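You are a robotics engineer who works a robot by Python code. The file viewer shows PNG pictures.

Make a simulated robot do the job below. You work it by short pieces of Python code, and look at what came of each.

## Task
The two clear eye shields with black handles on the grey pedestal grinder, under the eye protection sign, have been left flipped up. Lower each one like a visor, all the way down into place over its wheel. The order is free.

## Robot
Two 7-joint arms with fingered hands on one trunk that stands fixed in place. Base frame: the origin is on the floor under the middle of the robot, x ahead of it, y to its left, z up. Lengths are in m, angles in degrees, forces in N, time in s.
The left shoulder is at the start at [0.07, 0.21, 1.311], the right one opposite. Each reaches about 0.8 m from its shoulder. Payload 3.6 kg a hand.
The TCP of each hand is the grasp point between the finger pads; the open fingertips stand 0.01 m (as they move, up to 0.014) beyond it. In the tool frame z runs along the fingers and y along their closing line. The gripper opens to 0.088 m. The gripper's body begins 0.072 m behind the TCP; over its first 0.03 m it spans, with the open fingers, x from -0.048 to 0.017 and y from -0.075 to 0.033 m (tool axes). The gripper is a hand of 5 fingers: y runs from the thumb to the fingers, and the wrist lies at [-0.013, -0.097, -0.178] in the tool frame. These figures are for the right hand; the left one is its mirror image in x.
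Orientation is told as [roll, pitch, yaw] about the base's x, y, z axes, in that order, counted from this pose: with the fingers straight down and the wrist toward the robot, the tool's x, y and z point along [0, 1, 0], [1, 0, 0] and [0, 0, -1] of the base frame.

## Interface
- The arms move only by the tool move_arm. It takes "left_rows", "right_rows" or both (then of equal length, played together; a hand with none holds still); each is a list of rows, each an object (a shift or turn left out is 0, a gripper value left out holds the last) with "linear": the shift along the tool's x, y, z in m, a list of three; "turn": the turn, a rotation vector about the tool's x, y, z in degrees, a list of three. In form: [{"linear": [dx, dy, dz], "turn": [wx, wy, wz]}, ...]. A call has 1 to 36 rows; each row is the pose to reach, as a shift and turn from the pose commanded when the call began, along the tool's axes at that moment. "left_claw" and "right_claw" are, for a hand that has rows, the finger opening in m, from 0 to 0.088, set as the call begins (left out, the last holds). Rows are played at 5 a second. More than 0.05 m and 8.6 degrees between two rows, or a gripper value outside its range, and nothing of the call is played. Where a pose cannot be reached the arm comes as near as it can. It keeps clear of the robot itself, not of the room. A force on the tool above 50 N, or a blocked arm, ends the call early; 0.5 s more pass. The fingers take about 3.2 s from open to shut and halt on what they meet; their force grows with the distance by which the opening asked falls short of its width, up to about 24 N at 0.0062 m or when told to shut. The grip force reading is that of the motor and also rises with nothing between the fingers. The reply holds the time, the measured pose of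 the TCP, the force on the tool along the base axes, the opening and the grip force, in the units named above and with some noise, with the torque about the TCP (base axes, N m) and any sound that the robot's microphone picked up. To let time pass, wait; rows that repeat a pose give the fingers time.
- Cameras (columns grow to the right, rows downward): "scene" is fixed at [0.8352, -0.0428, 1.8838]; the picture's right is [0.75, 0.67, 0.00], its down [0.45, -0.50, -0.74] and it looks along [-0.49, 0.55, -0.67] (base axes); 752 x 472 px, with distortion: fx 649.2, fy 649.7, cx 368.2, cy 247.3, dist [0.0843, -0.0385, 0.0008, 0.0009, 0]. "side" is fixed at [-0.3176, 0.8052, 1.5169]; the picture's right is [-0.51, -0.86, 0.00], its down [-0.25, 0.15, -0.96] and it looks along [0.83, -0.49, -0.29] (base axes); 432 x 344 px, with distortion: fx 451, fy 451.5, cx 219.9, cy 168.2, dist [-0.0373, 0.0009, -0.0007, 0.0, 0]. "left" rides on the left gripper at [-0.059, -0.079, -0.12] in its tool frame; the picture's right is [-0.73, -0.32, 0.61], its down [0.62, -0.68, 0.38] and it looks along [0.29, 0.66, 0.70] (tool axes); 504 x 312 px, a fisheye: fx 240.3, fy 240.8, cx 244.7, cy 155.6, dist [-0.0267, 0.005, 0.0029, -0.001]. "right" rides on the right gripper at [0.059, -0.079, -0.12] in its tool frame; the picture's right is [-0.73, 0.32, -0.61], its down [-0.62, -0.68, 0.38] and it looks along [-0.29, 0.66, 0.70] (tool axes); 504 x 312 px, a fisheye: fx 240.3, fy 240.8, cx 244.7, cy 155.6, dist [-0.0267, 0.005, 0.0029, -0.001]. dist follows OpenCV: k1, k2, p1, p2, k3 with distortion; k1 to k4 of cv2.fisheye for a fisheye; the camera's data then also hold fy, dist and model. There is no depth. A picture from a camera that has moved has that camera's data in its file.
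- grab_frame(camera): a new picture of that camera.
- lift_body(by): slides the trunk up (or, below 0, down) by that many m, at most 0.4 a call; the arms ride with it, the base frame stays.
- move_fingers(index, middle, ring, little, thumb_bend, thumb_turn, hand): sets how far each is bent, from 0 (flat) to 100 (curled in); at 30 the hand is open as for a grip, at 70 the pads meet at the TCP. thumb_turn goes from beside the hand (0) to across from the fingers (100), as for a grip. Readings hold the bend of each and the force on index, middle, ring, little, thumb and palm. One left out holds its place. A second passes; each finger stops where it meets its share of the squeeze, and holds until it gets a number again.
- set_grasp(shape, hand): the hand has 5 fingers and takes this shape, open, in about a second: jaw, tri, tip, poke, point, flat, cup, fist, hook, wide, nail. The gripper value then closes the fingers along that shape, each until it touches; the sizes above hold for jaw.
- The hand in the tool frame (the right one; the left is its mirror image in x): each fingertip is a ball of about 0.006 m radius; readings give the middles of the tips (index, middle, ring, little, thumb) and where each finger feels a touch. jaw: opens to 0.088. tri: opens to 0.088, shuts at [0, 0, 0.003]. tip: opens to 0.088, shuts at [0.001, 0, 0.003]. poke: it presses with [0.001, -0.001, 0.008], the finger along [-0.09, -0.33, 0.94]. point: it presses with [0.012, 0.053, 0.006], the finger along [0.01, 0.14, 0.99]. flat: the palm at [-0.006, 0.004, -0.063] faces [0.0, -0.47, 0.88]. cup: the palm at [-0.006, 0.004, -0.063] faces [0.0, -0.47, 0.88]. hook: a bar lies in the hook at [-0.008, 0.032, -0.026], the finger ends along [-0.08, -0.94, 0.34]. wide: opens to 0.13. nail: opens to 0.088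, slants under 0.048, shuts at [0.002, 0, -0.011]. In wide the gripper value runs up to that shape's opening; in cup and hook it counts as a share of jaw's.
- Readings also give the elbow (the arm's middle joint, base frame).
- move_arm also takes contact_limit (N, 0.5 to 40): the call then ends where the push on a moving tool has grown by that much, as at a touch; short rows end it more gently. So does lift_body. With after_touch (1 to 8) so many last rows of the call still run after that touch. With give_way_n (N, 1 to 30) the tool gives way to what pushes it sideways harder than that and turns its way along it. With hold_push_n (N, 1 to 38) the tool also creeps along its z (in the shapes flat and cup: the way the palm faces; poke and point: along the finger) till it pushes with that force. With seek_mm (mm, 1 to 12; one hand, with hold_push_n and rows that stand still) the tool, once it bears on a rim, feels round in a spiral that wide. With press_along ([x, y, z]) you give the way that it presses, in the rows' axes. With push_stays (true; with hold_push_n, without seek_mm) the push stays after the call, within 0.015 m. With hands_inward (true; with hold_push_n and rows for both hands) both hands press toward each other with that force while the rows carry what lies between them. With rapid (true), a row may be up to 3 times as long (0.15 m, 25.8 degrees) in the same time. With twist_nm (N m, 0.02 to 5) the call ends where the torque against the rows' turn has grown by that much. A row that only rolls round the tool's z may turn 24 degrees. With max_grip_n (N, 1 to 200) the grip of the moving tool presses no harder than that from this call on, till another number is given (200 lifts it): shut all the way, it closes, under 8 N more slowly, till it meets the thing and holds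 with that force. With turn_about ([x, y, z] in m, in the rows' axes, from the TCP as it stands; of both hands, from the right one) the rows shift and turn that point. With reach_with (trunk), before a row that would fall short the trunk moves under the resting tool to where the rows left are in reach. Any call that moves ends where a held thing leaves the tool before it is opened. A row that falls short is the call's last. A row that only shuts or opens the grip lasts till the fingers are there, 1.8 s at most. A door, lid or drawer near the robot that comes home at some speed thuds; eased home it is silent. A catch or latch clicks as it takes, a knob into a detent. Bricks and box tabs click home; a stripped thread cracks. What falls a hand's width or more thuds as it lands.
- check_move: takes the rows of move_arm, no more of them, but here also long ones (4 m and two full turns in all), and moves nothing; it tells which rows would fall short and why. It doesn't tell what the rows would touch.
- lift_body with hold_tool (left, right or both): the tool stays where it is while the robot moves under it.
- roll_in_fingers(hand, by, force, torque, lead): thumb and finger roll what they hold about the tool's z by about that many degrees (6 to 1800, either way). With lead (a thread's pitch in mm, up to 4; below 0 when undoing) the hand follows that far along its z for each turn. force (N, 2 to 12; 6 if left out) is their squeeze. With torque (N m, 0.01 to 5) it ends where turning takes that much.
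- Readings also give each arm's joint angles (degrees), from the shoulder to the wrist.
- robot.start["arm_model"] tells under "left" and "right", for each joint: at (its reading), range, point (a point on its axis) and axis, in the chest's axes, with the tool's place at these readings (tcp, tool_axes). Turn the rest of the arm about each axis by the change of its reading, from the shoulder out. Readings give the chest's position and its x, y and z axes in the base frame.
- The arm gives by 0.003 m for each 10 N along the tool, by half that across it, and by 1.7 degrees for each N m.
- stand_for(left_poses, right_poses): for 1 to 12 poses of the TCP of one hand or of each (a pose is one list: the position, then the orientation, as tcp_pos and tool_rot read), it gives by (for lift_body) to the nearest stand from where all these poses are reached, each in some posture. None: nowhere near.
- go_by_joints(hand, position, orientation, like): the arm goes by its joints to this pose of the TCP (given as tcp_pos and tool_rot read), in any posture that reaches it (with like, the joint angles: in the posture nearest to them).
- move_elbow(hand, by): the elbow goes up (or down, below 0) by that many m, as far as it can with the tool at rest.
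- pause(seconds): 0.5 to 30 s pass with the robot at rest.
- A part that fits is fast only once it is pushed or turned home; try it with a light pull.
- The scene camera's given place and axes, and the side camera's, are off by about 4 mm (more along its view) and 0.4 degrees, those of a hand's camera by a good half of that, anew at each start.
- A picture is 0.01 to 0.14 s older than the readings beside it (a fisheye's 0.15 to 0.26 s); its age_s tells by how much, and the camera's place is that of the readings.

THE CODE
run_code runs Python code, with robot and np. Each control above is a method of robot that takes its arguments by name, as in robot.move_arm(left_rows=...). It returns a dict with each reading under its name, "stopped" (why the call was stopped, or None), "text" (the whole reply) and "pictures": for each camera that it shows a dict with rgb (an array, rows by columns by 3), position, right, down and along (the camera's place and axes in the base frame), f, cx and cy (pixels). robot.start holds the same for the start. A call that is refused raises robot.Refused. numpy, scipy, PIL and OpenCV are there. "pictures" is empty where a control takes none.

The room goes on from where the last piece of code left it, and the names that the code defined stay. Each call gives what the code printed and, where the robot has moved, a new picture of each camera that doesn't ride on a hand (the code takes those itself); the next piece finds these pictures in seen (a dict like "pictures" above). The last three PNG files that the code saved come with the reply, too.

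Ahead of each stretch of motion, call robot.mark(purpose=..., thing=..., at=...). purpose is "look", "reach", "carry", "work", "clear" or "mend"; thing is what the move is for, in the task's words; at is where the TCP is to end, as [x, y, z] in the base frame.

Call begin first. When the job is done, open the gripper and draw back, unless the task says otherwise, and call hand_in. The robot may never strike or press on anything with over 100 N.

Request:
begin()

```text
The code runs in /workdir/runs/start0.
clock: 0.0
left_tcp_pos: [0.3091, 0.4708, 1.3949]
left_tool_rot: [0.0, 0.0, 0.0]
left_contact_force: [-0.1, 0.1, 0.7]
left_ft_torque: [0.03, -0.01, 0.01]
left_finger_gap: 0.0878
left_gripper_force: 0.1
left_shape: jaw
left_bend: [30.0, 30.0, 30.0, 30.0, 30.0, 97.0]
left_finger forces: [0.1, 0.1, 0.0, 0.0, 0.1, 0.0]
left_fingertips: [[-0.0055, 0.0495, 0.0019], [0.008, 0.0498, 0.0023], [0.0227, 0.0502, 0.0003], [0.0361, 0.0479, -0.0168], [0.0, -0.05, 0.0004]]
left_joint angles: [54.3, 122.9, -20.9, 106.9, 119.9, -80.8, 3.4]
left_elbow: [-0.041, 0.4738, 1.4272]
right_tcp_pos: [0.5153, 0.0019, 1.4347]
right_tool_rot: [0.1, 0.0, 0.0]
right_contact_force: [-0.1, -0.5, 0.3]
right_ft_torque: [-0.01, 0.01, 0.06]
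right_finger_gap: 0.0878
right_gripper_force: 0.0
right_shape: jaw
right_bend: [30.0, 30.0, 30.0, 30.0, 30.0, 97.0]
right_finger forces: [0.1, 0.0, 0.0, 0.0, 0.0, 0.0]
right_fingertips: [[0.0052, 0.0499, 0.0015], [-0.0089, 0.0495, 0.0025], [-0.0232, 0.0501, 0.0006], [-0.0357, 0.0475, -0.0153], [-0.0008, -0.0499, 0.0011]]
right_joint angles: [142.0, 13.3, -106.3, 78.3, -72.9, 80.8, -118.4]
right_elbow: [0.2664, -0.2528, 1.5435]
trunk travel left (down, up): [-0.847, 0.093]
chest position: [0.002, 0.0014, 1.3114]
chest axes: [[1.0, 0.0, -0.0015], [0.0, 1.0, -0.0015], [0.0015, 0.0015, 1.0]]
at 0 s; pictures: scene, side
```

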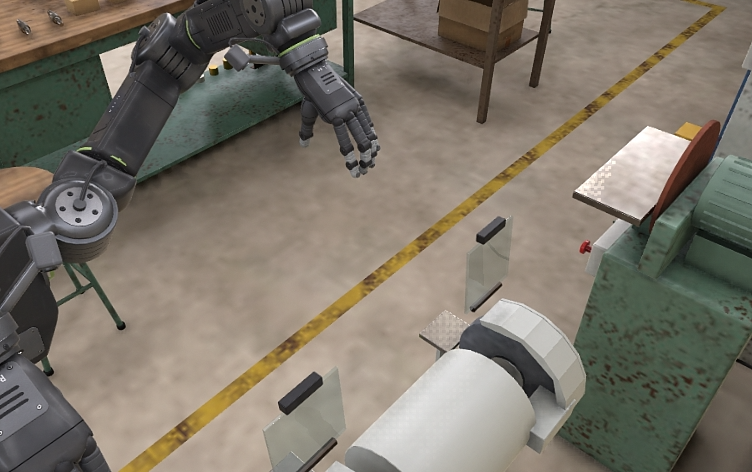

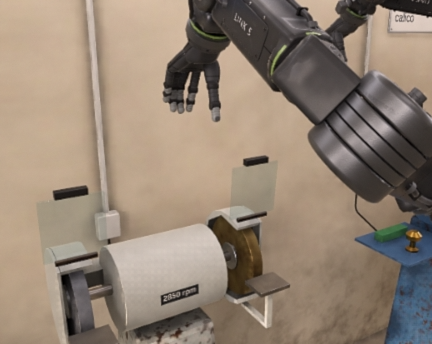

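```python
from PIL import Image
import cv2
print(robot.start.keys())
P={}
for c in ['scene','side','left','right']:
    r=robot.grab_frame(camera=c)
    p=r['pictures'][c]; P[c]=p
    print(c,{k:v for k,v in p.items() if k!='rgb'})
def save(p,name,s=2,box=None):
    im=Image.fromarray(np.asarray(p['rgb']).astype(np.uint8))
    if box: im=im.crop(box)
    im=im.resize((int(im.width*s),int(im.height*s)),Image.LANCZOS); im.save(name)
save(P['side'],'side.png',3); save(P['left'],'left.png',2); save(P['right'],'right.png',2)
print(robot.start['arm_model'])
```

```text
dict_keys(['stopped', 'text', 'clock', 'left_tcp_pos', 'left_tool_rot', 'left_contact_force', 'left_ft_torque', 'left_finger_gap', 'left_gripper_force', 'left_shape', 'left_bend', 'left_finger forces', 'left_fingertips', 'left_joint angles', 'left_elbow', 'right_tcp_pos', 'right_tool_rot', 'right_contact_force', 'right_ft_torque', 'right_finger_gap', 'right_gripper_force', 'right_shape', 'right_bend', 'right_finger forces', 'right_fingertips', 'right_joint angles', 'right_elbow', 'trunk travel left (down, up)', 'chest position', 'chest axes', 'pictures', 'arm_model'])
scene {'position': array([ 0.8352, -0.0428,  1.8838]), 'right': array([0.7462, 0.6657, 0.    ]), 'down': array([ 0.4458, -0.4997, -0.7427]), 'along': array([-0.4944,  0.5542, -0.6696]), 'f': 649.2, 'cx': 368.2, 'cy': 247.3, 'fy': 649.7, 'dist': array([ 0.0843, -0.0385,  0.0008,  0.0009,  0.    ]), 'model': 'radial', 'age_s': 0.041}
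side {'position': array([-0.3176,  0.8052,  1.5169]), 'right': array([-0.5076, -0.8616,  0.    ]), 'down': array([-0.2481,  0.1462, -0.9576]), 'along': array([ 0.8251, -0.4861, -0.288 ]), 'f': 451.0, 'cx': 219.9, 'cy': 168.2, 'fy': 451.5, 'dist': array([-0.0373,  0.0009, -0.0007,  0.    ,  0.    ]), 'model': 'radial', 'age_s': 0.025}
left {'position': array([0.2291, 0.4114, 1.5147]), 'right': array([-0.3203, -0.728 , -0.6062]), 'down': array([-0.6826,  0.6211, -0.3851]), 'along': array([ 0.6569,  0.2905, -0.6958]), 'f': 240.3, 'cx': 244.7, 'cy': 155.6, 'fy': 240.8, 'dist': array([-0.0267,  0.005 ,  0.0029, -0.001 ]), 'model': 'fisheye', 'age_s': 0.221}
right {'position': array([0.4356, 0.0604, 1.5544]), 'right': array([ 0.3208, -0.7273,  0.6068]), 'down': array([-0.6819, -0.622 , -0.385 ]), 'along': array([ 0.6573, -0.2902, -0.6954]), 'f': 240.3, 'cx': 244.7, 'cy': 155.6, 'fy': 240.8, 'dist': array([-0.0267,  0.005 ,  0.0029, -0.001 ]), 'model': 'fisheye', 'age_s': 0.21}
{'left': {'at': [54.3, 122.88, -20.93, 106.86, 119.9, -80.82, 3.37], 'range': [[-66.0, 170.0], [-23.0, 147.0], [-147.0, 147.0], [2.0, 144.0], [-164.0, 164.0], [-81.0, 81.0], [-172.0, 172.0]], 'point': [[0.068, 0.1403, 0.0005], [0.068, 0.2083, 0.0006], [0.0274, 0.2855, 0.0298], [-0.0445, 0.4714, 0.115], [0.0321, 0.4909, 0.1723], [0.2067, 0.4793, 0.265], [0.2399, 0.4794, 0.2211]], 'axis': [[0.0, -1.0, -0.0015], [0.5822, -0.0013, 0.813], [0.4414, -0.8393, -0.3174], [0.4297, 0.5082, -0.7464], [-0.8819, 0.0587, -0.4677], [-0.0461, -0.9982, -0.0384], [-0.6038, -0.0028, 0.7971]], 'slides': [False, False, False, False, False, False, False], 'tcp': [0.304, 0.4673, 0.0874], 'tool_axes': [[-0.0008, 1.0, 0.0029], [1.0, 0.0008, 0.0025], [0.0025, 0.0029, -1.0]]}, 'right': {'at': [142.04, 13.28, -106.3, 78.31, -72.95,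 80.78, -118.35], 'range': [[-66.0, 170.0], [-23.0, 147.0], [-147.0, 147.0], [2.0, 144.0], [-164.0, 164.0], [-81.0, 81.0], [-172.0, 172.0]], 'point': [[0.068, -0.1444, 0.0], [0.068, -0.2123, -0.0001], [0.123, -0.2336, 0.0706], [0.2617, -0.2559, 0.2356], [0.3204, -0.1871, 0.2723], [0.4136, -0.0153, 0.3037], [0.4469, -0.0151, 0.2599]], 'axis': [[0.0, -1.0, -0.0015], [0.7894, 0.0009, -0.6139], [0.5975, -0.2309, 0.7679], [-0.7181, 0.2721, 0.6405], [0.4705, 0.868, 0.1588], [-0.7008, 0.4769, -0.5305], [0.6046, 0.0025, -0.7965]], 'slides': [False, False, False, False, False, False, False], 'tcp': [0.5111, -0.0021, 0.1263], 'tool_axes': [[0.0003, 1.0, 0.0034], [1.0, -0.0003, 0.0035], [0.0036, 0.0034, -1.0]]}}
at 0 s; pictures: side.png, left.png, right.png
```

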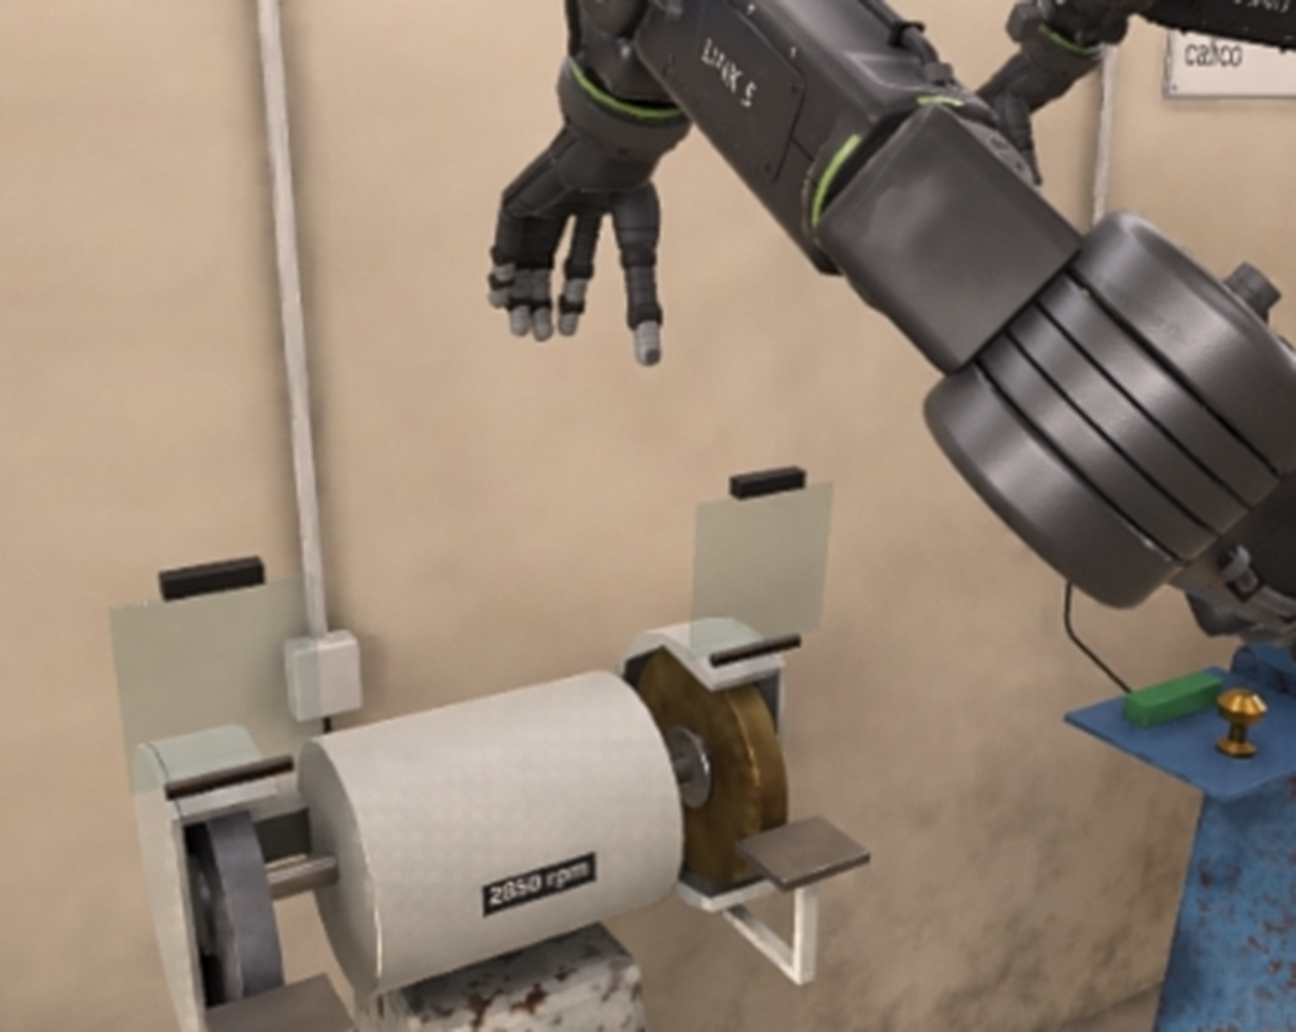

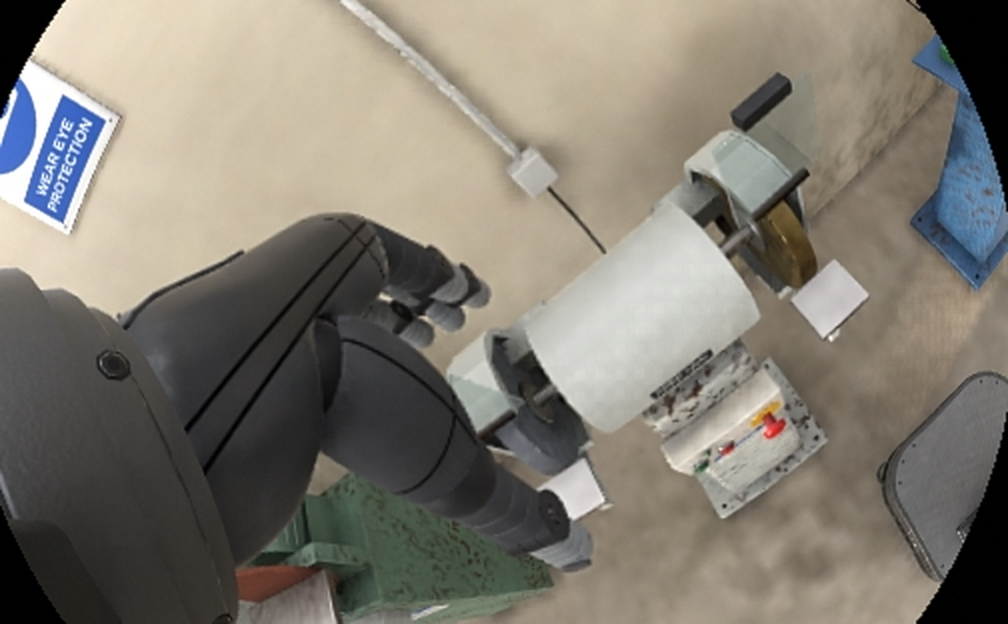

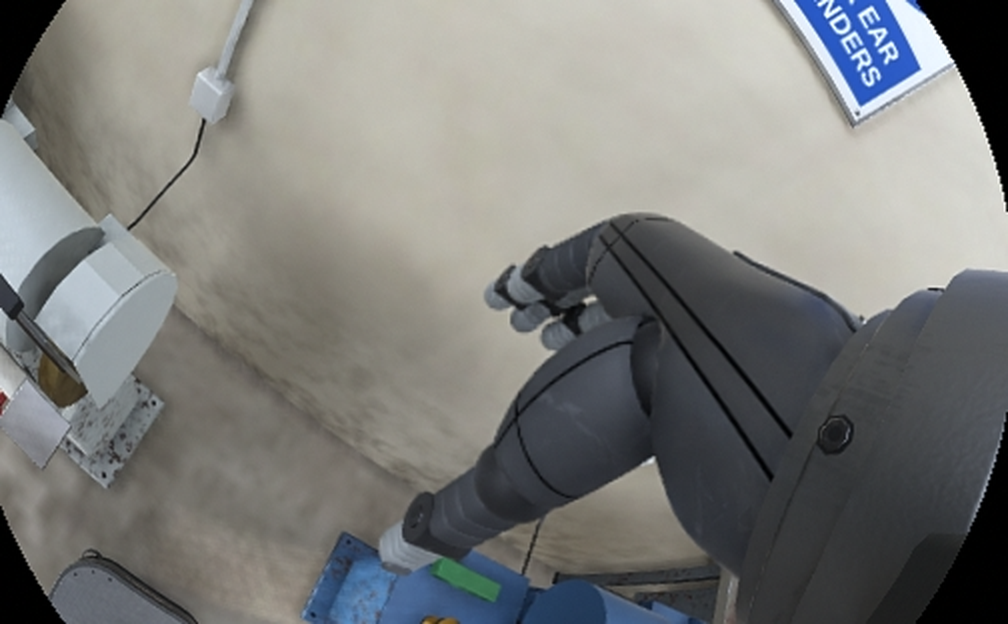

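```python
def avg(c,n=6):
    ps=[robot.grab_frame(camera=c)['pictures'][c] for i in range(n)]
    p=dict(ps[-1]); p['rgb']=np.mean([np.asarray(q['rgb'],float) for q in ps],0).round().astype(np.uint8); return p
for c in P: P[c]=avg(c)
from PIL import ImageDraw
def zoom(p,box,s,step=10,pts=None):
    im=Image.fromarray(np.asarray(p['rgb']).astype(np.uint8)).crop(box)
    im=im.resize((int(im.width*s),int(im.height*s)),Image.BICUBIC); d=ImageDraw.Draw(im)
    for x in range((box[0]//step+1)*step,box[2],step):
        X=(x-box[0]+.5)*s; d.line([X,0,X,8],fill='red'); d.text((X+2,8),str(x),fill='red')
    for y in range((box[1]//step+1)*step,box[3],step):
        Y=(y-box[1]+.5)*s; d.line([0,Y,8,Y],fill='red'); d.text((10,Y-4),str(y),fill='red')
    if pts is not None:
        for u,v in pts:
            X=(u-box[0]+.5)*s;Y=(v-box[1]+.5)*s; d.ellipse([X-2,Y-2,X+2,Y+2],fill='cyan')
    return im
zoom(P['scene'],(430,200,550,330),8).save('a.png')
zoom(P['scene'],(245,350,375,472),8).save('b.png')
A=zoom(P['side'],(25,175,115,280),8);B=zoom(P['side'],(205,145,295,250),8)
im=Image.new('RGB',(A.width*2,A.height));im.paste(A,(0,0));im.paste(B,(A.width,0));im.save('c.png')
```

```text
at 0 s; pictures: a.png, b.png, c.png
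```

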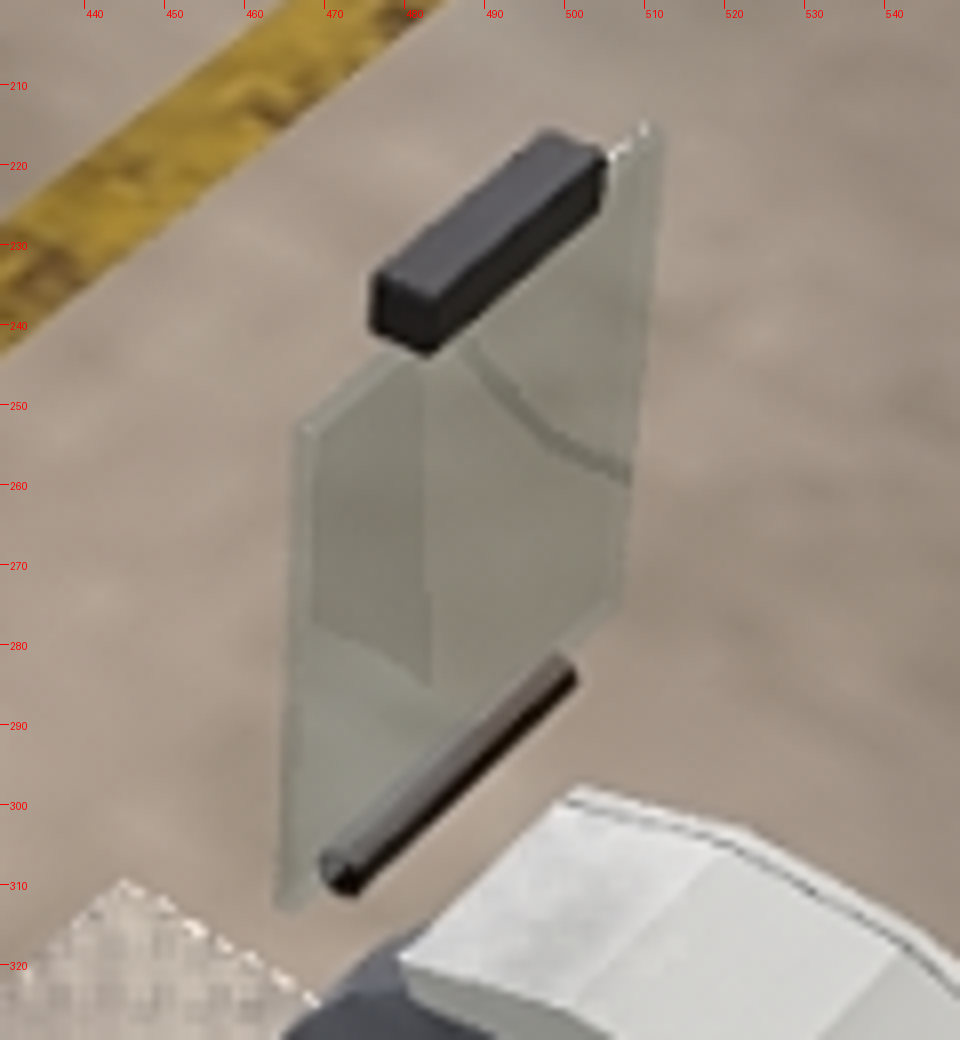

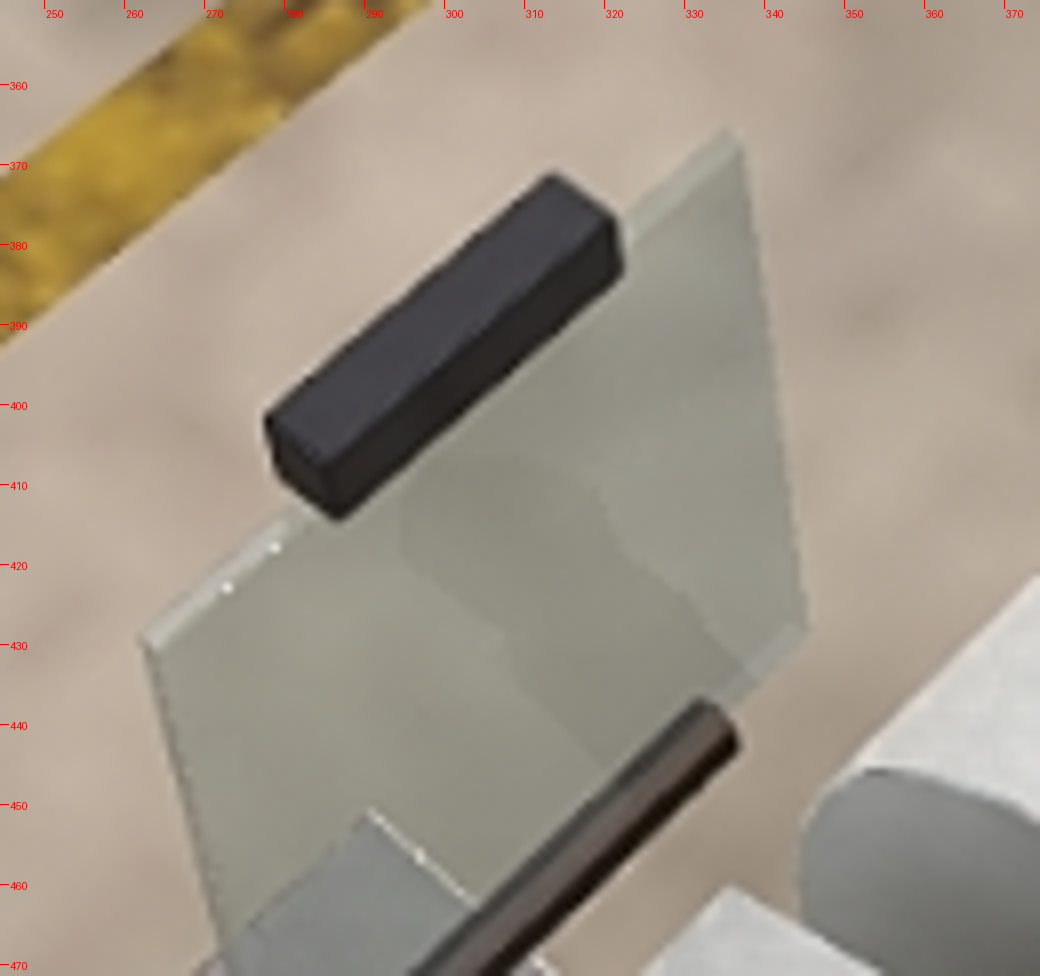

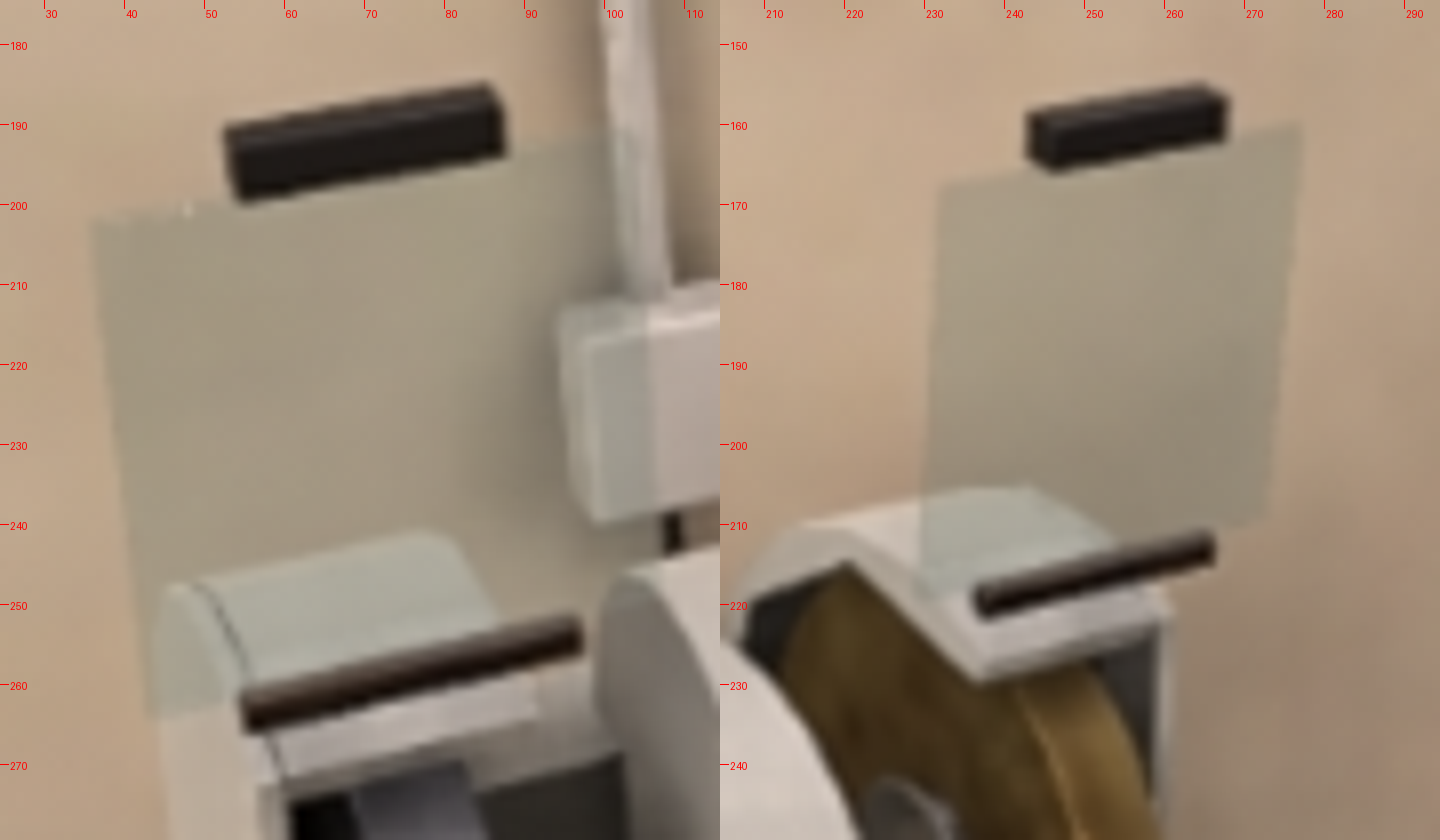

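```python
def K(p): return np.array([[p['f'],0,p['cx']],[0,p['fy'],p['cy']],[0,0,1.]])
def Rc(p): return np.array([p['right'],p['down'],p['along']]).T
def ray(p,uv):
    a=np.array([[uv]],float)
    if p['model']=='fisheye': n=cv2.fisheye.undistortPoints(a,K(p),np.array(p['dist'],float))
    else: n=cv2.undistortPoints(a,K(p),np.array(p['dist'],float))
    d=Rc(p)@np.r_[n.ravel(),1]; return np.array(p['position']),d/np.linalg.norm(d)
def proj(p,X):
    X=np.atleast_2d(X); c=(X-p['position'])@Rc(p)
    if p['model']=='fisheye':
        r=np.hypot(c[:,0],c[:,1]);th=np.arctan2(r,c[:,2]);k=p['dist'];td=th*(1+k[0]*th**2+k[1]*th**4+k[2]*th**6+k[3]*th**8)
        return np.c_[p['f']*td*c[:,0]/r+p['cx'],p['fy']*td*c[:,1]/r+p['cy']]
    return cv2.projectPoints(c,np.zeros(3),np.zeros(3),K(p),np.array(p['dist'],float))[0].reshape(-1,2)
def tri(obs):
    A=np.zeros((3,3));b=np.zeros(3);rs=[ray(p,uv) for p,uv in obs]
    for o,d in rs: M=np.eye(3)-np.outer(d,d);A+=M;b+=M@o
    X=np.linalg.solve(A,b); return X,[round(float(np.linalg.norm(np.cross(X-o,d))),4) for o,d in rs]
za=lambda x,y:(P['scene'],(430+x/8-.5,200+y/8-.5))
zb=lambda x,y:(P['scene'],(245+x/8-.5,350+y/8-.5))
zl=lambda x,y:(P['side'],(25+x/8-.5,175+y/8-.5))
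zr=lambda x,y:(P['side'],(205+(x-720)/8-.5,145+y/8-.5))
np.set_printoptions(precision=4,suppress=True,linewidth=160)
for n,o in dict(Lh=[za(489,242),zl(366,143)],Lgt_p=[za(650,125),zl(92,222)],Lgt_m=[za(303,428),zl(636,127)],Lgb_p=[za(615,603),zl(145,718)],Lhin_p=[za(558,672),zl(247,712)],Lhin_m=[za(342,872),zl(578,633)],
   Rh=[zb(444,346),zr(1128,128)],Rgt_p=[zb(735,135),zr(940,186)],Rgt_m=[zb(150,643),zr(1303,122)],Rgb_p=[zb(800,628),zr(918,603)],Rhin_p=[zb(718,725),zr(982,602)]).items():
    print(n,*tri(o))
zoom(P['left'],(330,20,450,180),6).save('a.png')
zoom(P['right'],(0,100,100,250),6).save('b.png')
zoom(P['left'],(210,150,330,290),6).save('c.png')
```

```text
Lh [0.4727 0.6482 1.2407] [0.0038, 0.0038]
Lgt_p [0.4718 0.7077 1.2331] [0.0041, 0.0041]
Lgt_m [0.4733 0.5872 1.2339] [0.0031, 0.0031]
Lgb_p [0.4841 0.7087 1.1075] [0.0038, 0.0038]
Lhin_p [0.4846 0.6866 1.1031] [0.0034, 0.0034]
Lhin_m [0.4842 0.6083 1.1038] [0.0032, 0.0032]
Rh [0.4738 0.2448 1.2441] [0.0019, 0.0019]
Rgt_p [0.4747 0.3054 1.236 ] [0.0022, 0.0022]
Rgt_m [0.4742 0.1849 1.2373] [0.0005, 0.0005]
Rgb_p [0.4841 0.3057 1.1104] [0.0022, 0.0022]
Rhin_p [0.4843 0.2847 1.1062] [0.0017, 0.0017]
at 0 s; pictures: a.png, b.png, c.png
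```

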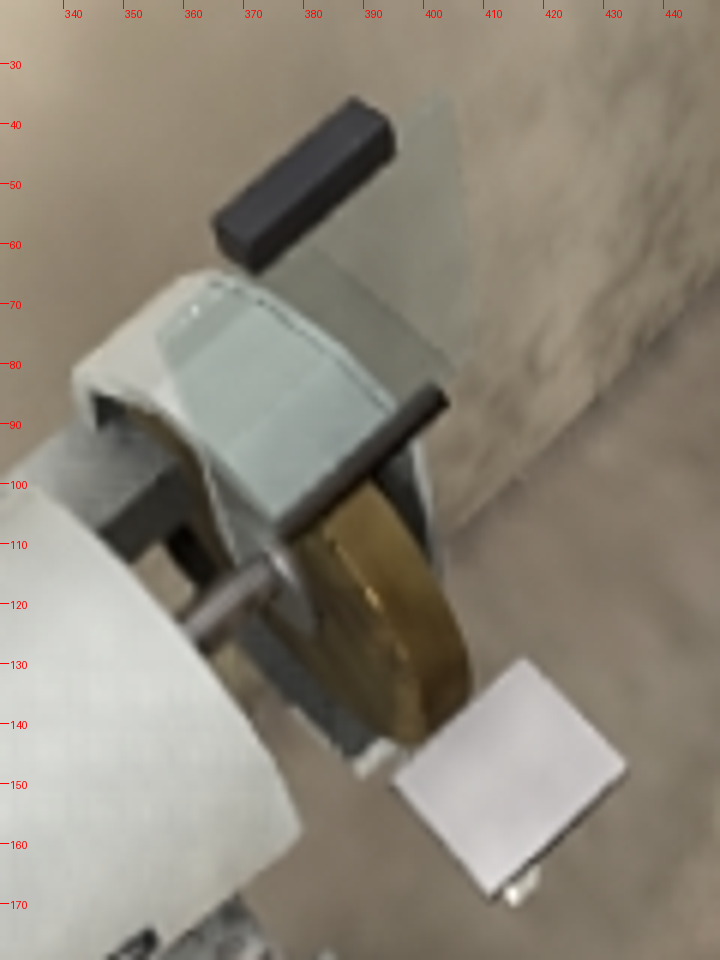

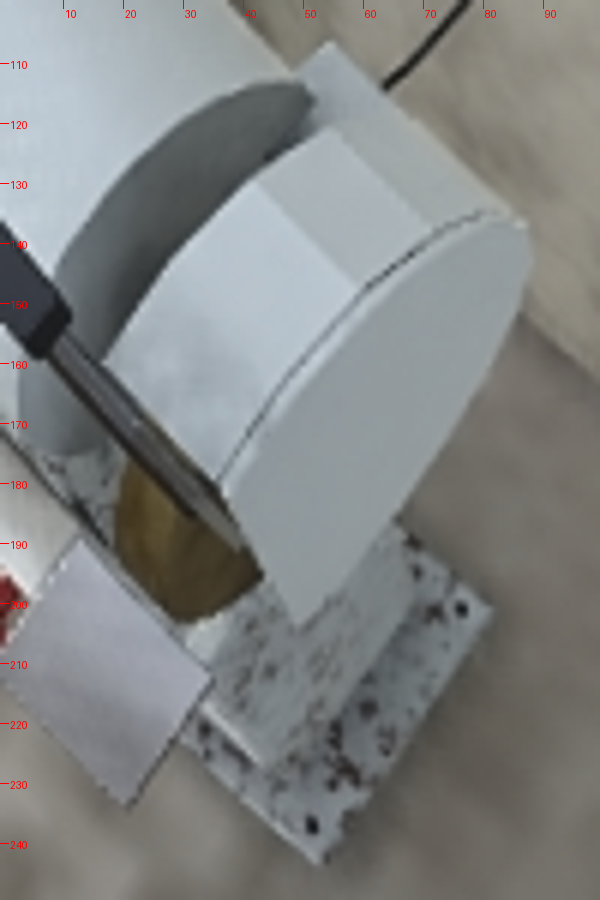

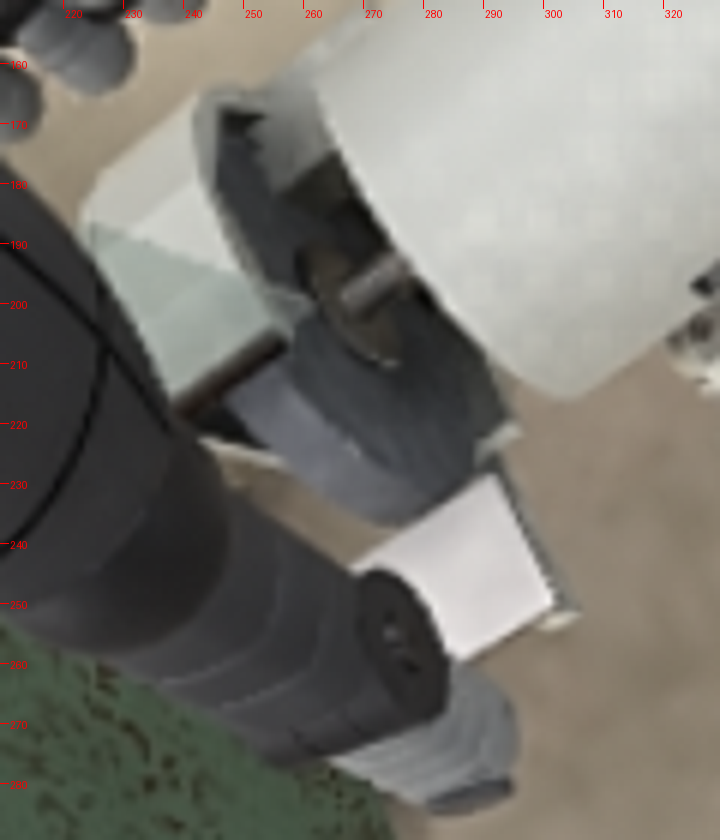

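```python
from scipy.optimize import least_squares
from scipy.spatial.transform import Rotation as Rot
la=lambda x,y:(P['left'],(330+x/6-.5,20+y/6-.5))
rb=lambda x,y:(P['right'],(0+x/6-.5,100+y/6-.5))
lc=lambda x,y:(P['left'],(210+x/6-.5,150+y/6-.5))
s3=lambda x,y:(P['side'],(x/3-.5,y/3-.5))
O=dict(Lh=[za(489,242),zl(366,143)],Lgt_p=[za(650,125),zl(92,222)],Lgt_m=[za(303,428),zl(636,127)],Lgb_p=[za(615,603),zl(145,718)],Lhin_p=[za(558,672),zl(247,712)],Lhin_m=[za(342,872),zl(578,633),lc(280,340)],
   Rh=[zb(444,346),zr(1128,128),la(305,187)],Rgt_p=[zb(735,135),zr(940,186),la(158,337)],Rgt_m=[zb(150,643),zr(1303,122),la(442,90)],Rgb_p=[zb(800,628),zr(918,603)],Rhin_p=[zb(718,725),zr(982,602),la(280,530)],Rhin_m=[zr(1210,547),la(440,393),rb(197,512)],
   rest_pp=[s3(738,843),la(392,777),rb(83,535),zb(370,808)],rest_pm=[s3(823,818),la(523,657),rb(212,680)],rest_mm=[s3(869,853),la(628,767),rb(127,808)],rest_mp=[s3(785,884),la(490,897)],
   Lrest_pm=[lc(492,473),s3(326,975)])
O['rest_pp'].pop(); O['rest_mp'].append(zb(370,808))
names=list(O);cams=list(P)
def adj(p,v):
    q=dict(p);R=Rot.from_rotvec(v[3:]).as_matrix()
    q['position']=p['position']+v[:3]
    for k in['right','down','along']:q[k]=R@p[k]
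    return q
def res(x):
    r=[];Q={id(P[c]):adj(P[c],x[6*i:6*i+6]) for i,c in enumerate(cams)}
    for i,c in enumerate(cams):
        s=1 if i<2 else .7
        r+=list(x[6*i:6*i+3]/(.003*s))+list(x[6*i+3:6*i+6]/np.radians(.3*s))
    for j,n in enumerate(names):
        X=x[24+3*j:27+3*j]
        for p,uv in O[n]: r+=list((proj(Q[id(p)],X)[0]-uv)/.5)
    return np.array(r)
x0=np.r_[np.zeros(24),np.concatenate([tri(O[n])[0] for n in names])]
S=least_squares(res,x0,loss='soft_l1');print(S.cost,np.abs(S.fun).max())
for i,c in enumerate(cams):print(c,S.x[6*i:6*i+3],np.degrees(S.x[6*i+3:6*i+6]))
cov=np.linalg.inv(S.jac.T@S.jac)
for j,n in enumerate(names):print(n,S.x[24+3*j:27+3*j],np.sqrt(np.diag(cov))[24+3*j:27+3*j])
CAL={c:S.x[6*i:6*i+6] for i,c in enumerate(cams)}
st=robot.start
def Rtool(rpy): return Rot.from_euler('xyz',rpy,degrees=True).as_matrix()@np.array([[0,1,0],[1,0,0],[0,0,-1.]])
tips=np.array(st['left_tcp_pos'])+np.array(st['left_fingertips'])@Rtool(st['left_tool_rot']).T
zoom(P['scene'],(270,60,400,190),7,pts=proj(adj(P['scene'],CAL['scene']),tips)).save('a.png')
zoom(P['side'],(145,10,255,135),7,pts=proj(adj(P['side'],CAL['side']),tips)).save('b.png')
save(P['scene'],'c.png',2)
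```

```text
10.767425695924144 1.9331722423054885
scene [-0.0013  0.0006  0.0017] [0.2553 0.1072 0.022 ]
side [ 0.0006 -0.0012 -0.002 ] [ 0.1701  0.0098 -0.1082]
left [-0.0005  0.0019  0.0004] [0.1209 0.1497 0.018 ]
right [ 0.0009 -0.0014 -0.0003] [-0.2738 -0.0011 -0.0034]
Lh [0.4679 0.6503 1.2424] [0.0026 0.0025 0.0027]
Lgt_p [0.4673 0.7094 1.2353] [0.0028 0.0026 0.0028]
Lgt_m [0.4682 0.5898 1.2353] [0.0025 0.0025 0.0027]
Lgb_p [0.4793 0.7107 1.1103] [0.0027 0.0028 0.0032]
Lhin_p [0.4798 0.6888 1.1058] [0.0027 0.0028 0.0032]
Lhin_m [0.4789 0.611  1.1058] [0.0024 0.0026 0.0031]
Rh [0.4671 0.2492 1.2422] [0.002  0.0022 0.0025]
Rgt_p [0.4681 0.3094 1.2348] [0.002  0.0022 0.0025]
Rgt_m [0.4677 0.1898 1.2347] [0.002  0.0023 0.0026]
Rgb_p [0.4784 0.3096 1.1103] [0.0022 0.0025 0.0031]
Rhin_p [0.4791 0.2885 1.1066] [0.0021 0.0024 0.0031]
Rhin_m [0.4756 0.2098 1.1074] [0.0023 0.0025 0.0032]
rest_pp [0.4432 0.2881 0.9676] [0.0025 0.0028 0.0037]
rest_pm [0.4415 0.2093 0.9669] [0.0025 0.0029 0.0039]
rest_mm [0.3781 0.2101 0.9674] [0.0024 0.0029 0.0037]
rest_mp [0.3775 0.2896 0.9676] [0.0022 0.0027 0.0036]
Lrest_pm [0.4448 0.6108 0.9666] [0.0029 0.0029 0.0037]
at 0 s; pictures: a.png, b.png, c.png
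```

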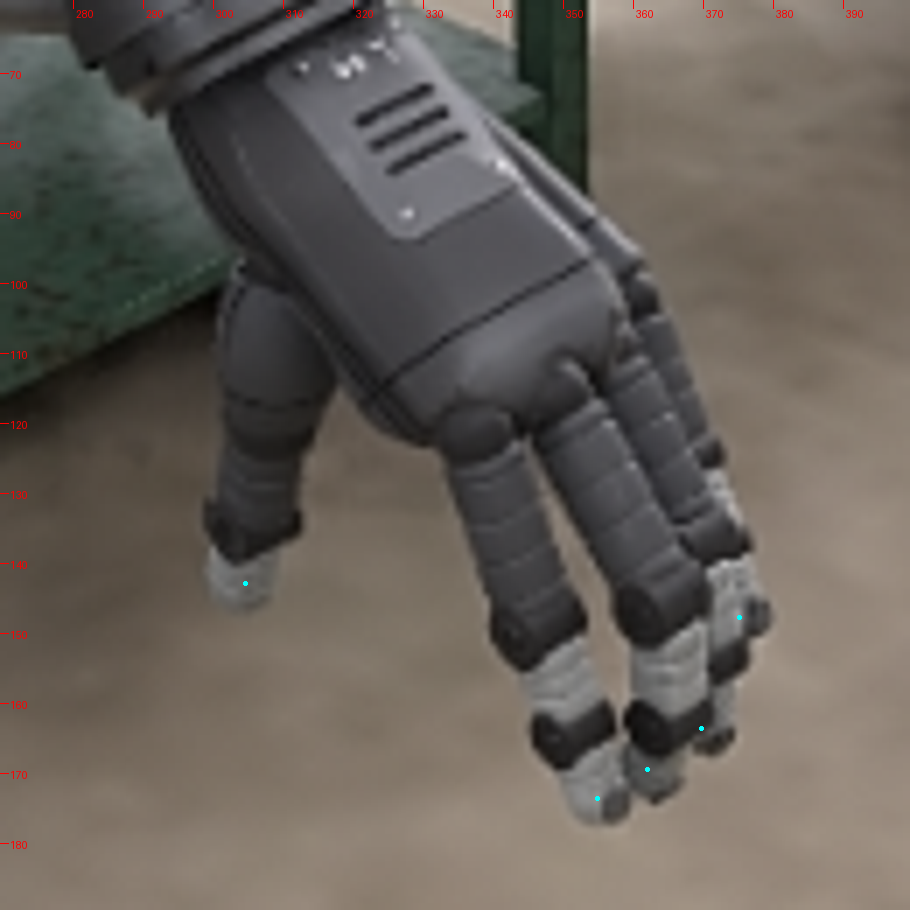

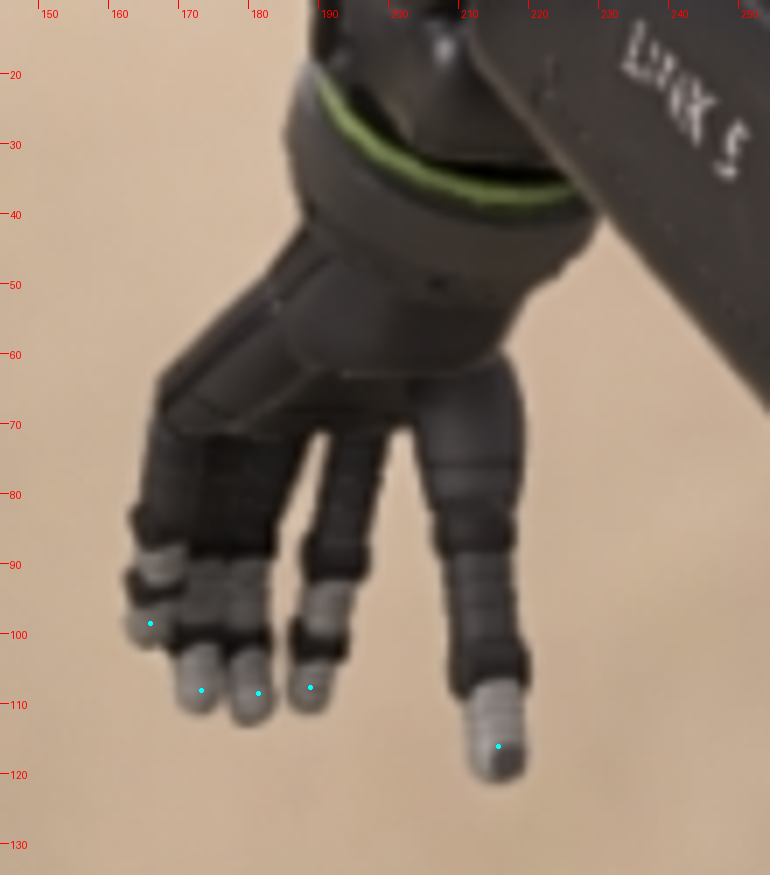

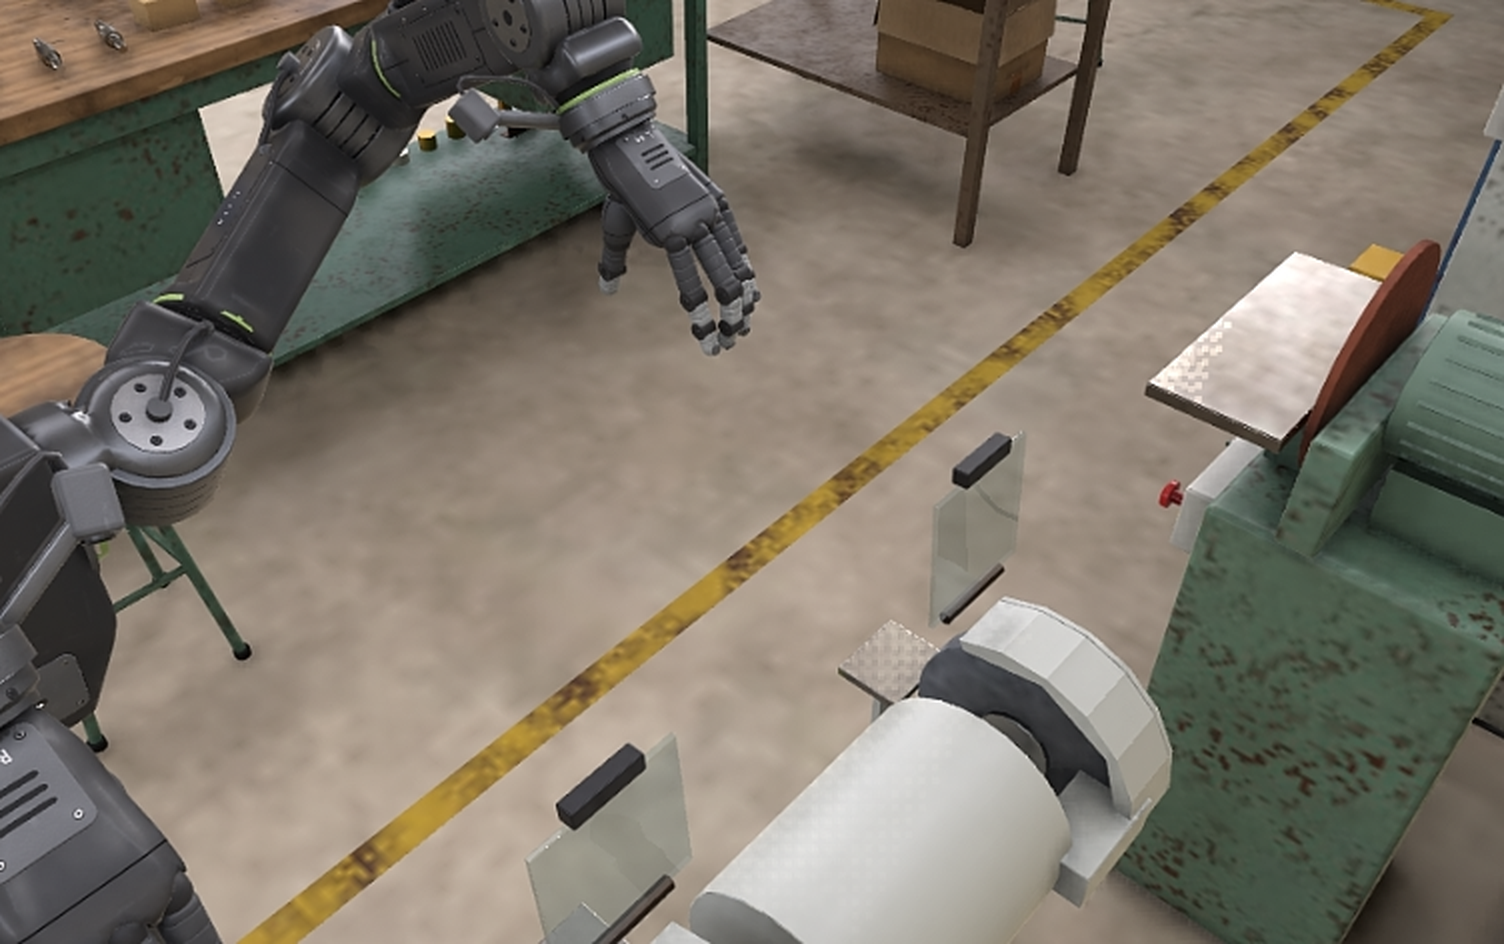

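```python
H=np.array([0.479,0,1.106]); YL,YR=0.650,0.249
def uv(th):
    t=np.radians(th); return np.array([-np.sin(t),0,np.cos(t)]),np.array([np.cos(t),0,np.sin(t)])
FT=np.array([0.009,0.026,0.005])
def pose(y,th,psi,rho=0.135,n=0.013):
    u,v=uv(th); R=Rtool([0,-psi,0]); F=H+[0,y,0]+rho*u+n*v
    return F-R@FT,R
cur=(np.array(st['left_tcp_pos']),Rtool(st['left_tool_rot']))
def rows(ps,c=None):
    p0,R0=c or cur
    return [dict(linear=(R0.T@(p-p0)).tolist(),turn=np.degrees(Rot.from_matrix(R0.T@R).as_rotvec()).tolist()) for p,R in ps]
def psi_of(th): return float(np.interp(th,[0,5,60,90,150],[18,18,45,52,55]))
print(pose(YL,5,18))
ps=[pose(YL,5,18,0.19,0.022),pose(YL,5,18,0.135,0.022)]+[pose(YL,t,psi_of(t)) for t in range(5,146,14)]
ps+=[pose(YL,125,50,0.17,0.05),pose(0.45,50,30,0.22,0.02),pose(YR,5,18,0.19,0.022),pose(YR,5,18,0.135,0.022)]+[pose(YR,t,psi_of(t)) for t in range(5,146,14)]
r=robot.check_move(left_rows=rows(ps));print(len(ps),r)
```

```text
(array([0.4539, 0.641 , 1.2383]), array([[ 0.    ,  0.9511,  0.309 ],
       [ 1.    ,  0.    ,  0.    ],
       [ 0.    ,  0.309 , -0.9511]]))
28 {'stopped': None, 'text': 'left hand would fall short: row 16, 17, 18, 19, 20, 21, 22, 23, 24, 25, 26, 27, 28 (row 16: joint 4 at its end (1 is at the shoulder); short by 0.233 m and 11.0 degrees; another posture of the arm reaches the last pose; with reach_with the robot looks for a place from which the rows are in reach)\nleft fingertips at the last pose, as now bent (base frame): [[0.4, 0.235, 1.025], [0.401, 0.249, 1.025], [0.399, 0.263, 1.027], [0.385, 0.276, 1.034], [0.342, 0.24, 0.945]]', 'left hand would fall short': 'row 16, 17, 18, 19, 20, 21, 22, 23, 24, 25, 26, 27, 28 (row 16: joint 4 at its end (1 is at the shoulder); short by 0.233 m and 11.0 degrees; another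 posture of the arm reaches the last pose; with reach_with the robot looks for a place from which the rows are in reach)', 'left fingertips at the last pose, as now bent (base frame)': [[0.4, 0.235, 1.025], [0.401, 0.249, 1.025], [0.399, 0.263, 1.027], [0.385, 0.276, 1.034], [0.342, 0.24, 0.945]], 'pictures': {}}
at 0 s; pictures: scene, side
```

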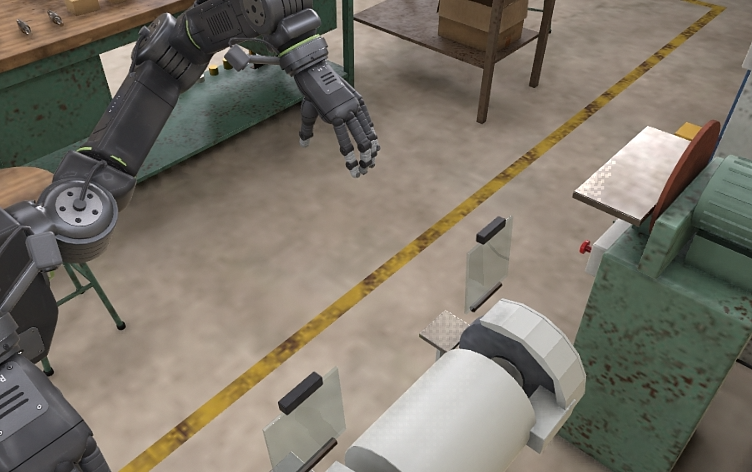

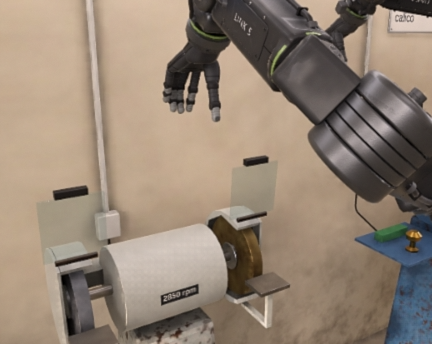

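```python
curR=(np.array(st['right_tcp_pos']),Rtool(st['right_tool_rot']))
def poseR(y,th,psi,rho=0.135,n=0.013,yaw=0):
    u,v=uv(th); R=Rtool([0,-psi,0])@Rot.from_euler('y',yaw,degrees=True).as_matrix(); F=H+[0,y,0]+rho*u+n*v
    return F-R@(FT*[-1,1,1]),R
ps=[pose(YR,5,18,0.19,0.022),pose(YR,5,18,0.135,0.022)]+[pose(YR,t,psi_of(t)) for t in range(5,146,14)]
print('L->right',robot.check_move(left_rows=rows(ps))['text'])
for yaw in [0,15,30]:
    ps=[poseR(YR,5,18,0.19,0.022),poseR(YR,5,18,0.135,0.022)]+[poseR(YR,t,psi_of(t),yaw=yaw*min(1,t/60)) for t in range(5,146,14)]
    print('R->right',yaw,robot.check_move(right_rows=rows(ps,curR))['text'])
```

```text
L->right left hand would fall short: row 4, 5, 6, 7, 8, 9, 10, 11, 12, 13 (row 4: joint 4 at its end (1 is at the shoulder); short by 0.029 m and 6.0 degrees; another posture of the arm reaches the last pose; with reach_with the robot looks for a place from which the rows are in reach)
left fingertips at the last pose, as now bent (base frame): [[0.4, 0.235, 1.025], [0.401, 0.249, 1.025], [0.399, 0.263, 1.027], [0.385, 0.276, 1.034], [0.342, 0.24, 0.945]]
R->right 0 right hand would fall short: row 1, 2, 3, 4, 5, 6, 7, 8, 9, 10, 11, 12, 13 (row 1: the arm would meet the robot's body; short by 0.06 m and 4.0 degrees; no clear posture reaches the last pose from here; with reach_with the robot looks for a place from which the rows are in reach)
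right fingertips at the last pose, as now bent (base frame): [[0.401, 0.262, 1.024], [0.403, 0.248, 1.025], [0.4, 0.234, 1.026], [0.386, 0.221, 1.034], [0.343, 0.257, 0.944]]
R->right 15 right hand would fall short: row 1, 2, 3, 4, 5, 6, 7, 8, 9, 10, 11, 12, 13 (row 1: the arm would meet the robot's body; short by 0.06 m and 4.0 degrees; no clear posture reaches the last pose from here; it does with the tool turned by [8.0, 20.0, 20.0] degrees about the base axes; with reach_with the robot looks for a place from which the rows are in reach)
right fingertips at the last pose, as now bent (base frame): [[0.398, 0.261, 1.026], [0.403, 0.247, 1.025], [0.403, 0.233, 1.024], [0.392, 0.216, 1.03], [0.342, 0.255, 0.945]]
R->right 30 right hand would fall short: row 1, 2, 3, 4, 5, 6, 7, 8, 9, 10, 11, 12, 13 (row 1: the arm would meet the robot's body; short by 0.06 m and 4.0 degrees; the last pose is in reach with the trunk moved by -0.45 m; with reach_with the robot looks for a place from which the rows are in reach)
right fingertips at the last pose, as now bent (base frame): [[0.396, 0.258, 1.028], [0.403, 0.247, 1.025], [0.406, 0.233, 1.022], [0.399, 0.214, 1.025], [0.34, 0.254, 0.946]]
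at 0 s; pictures: scene, side
```

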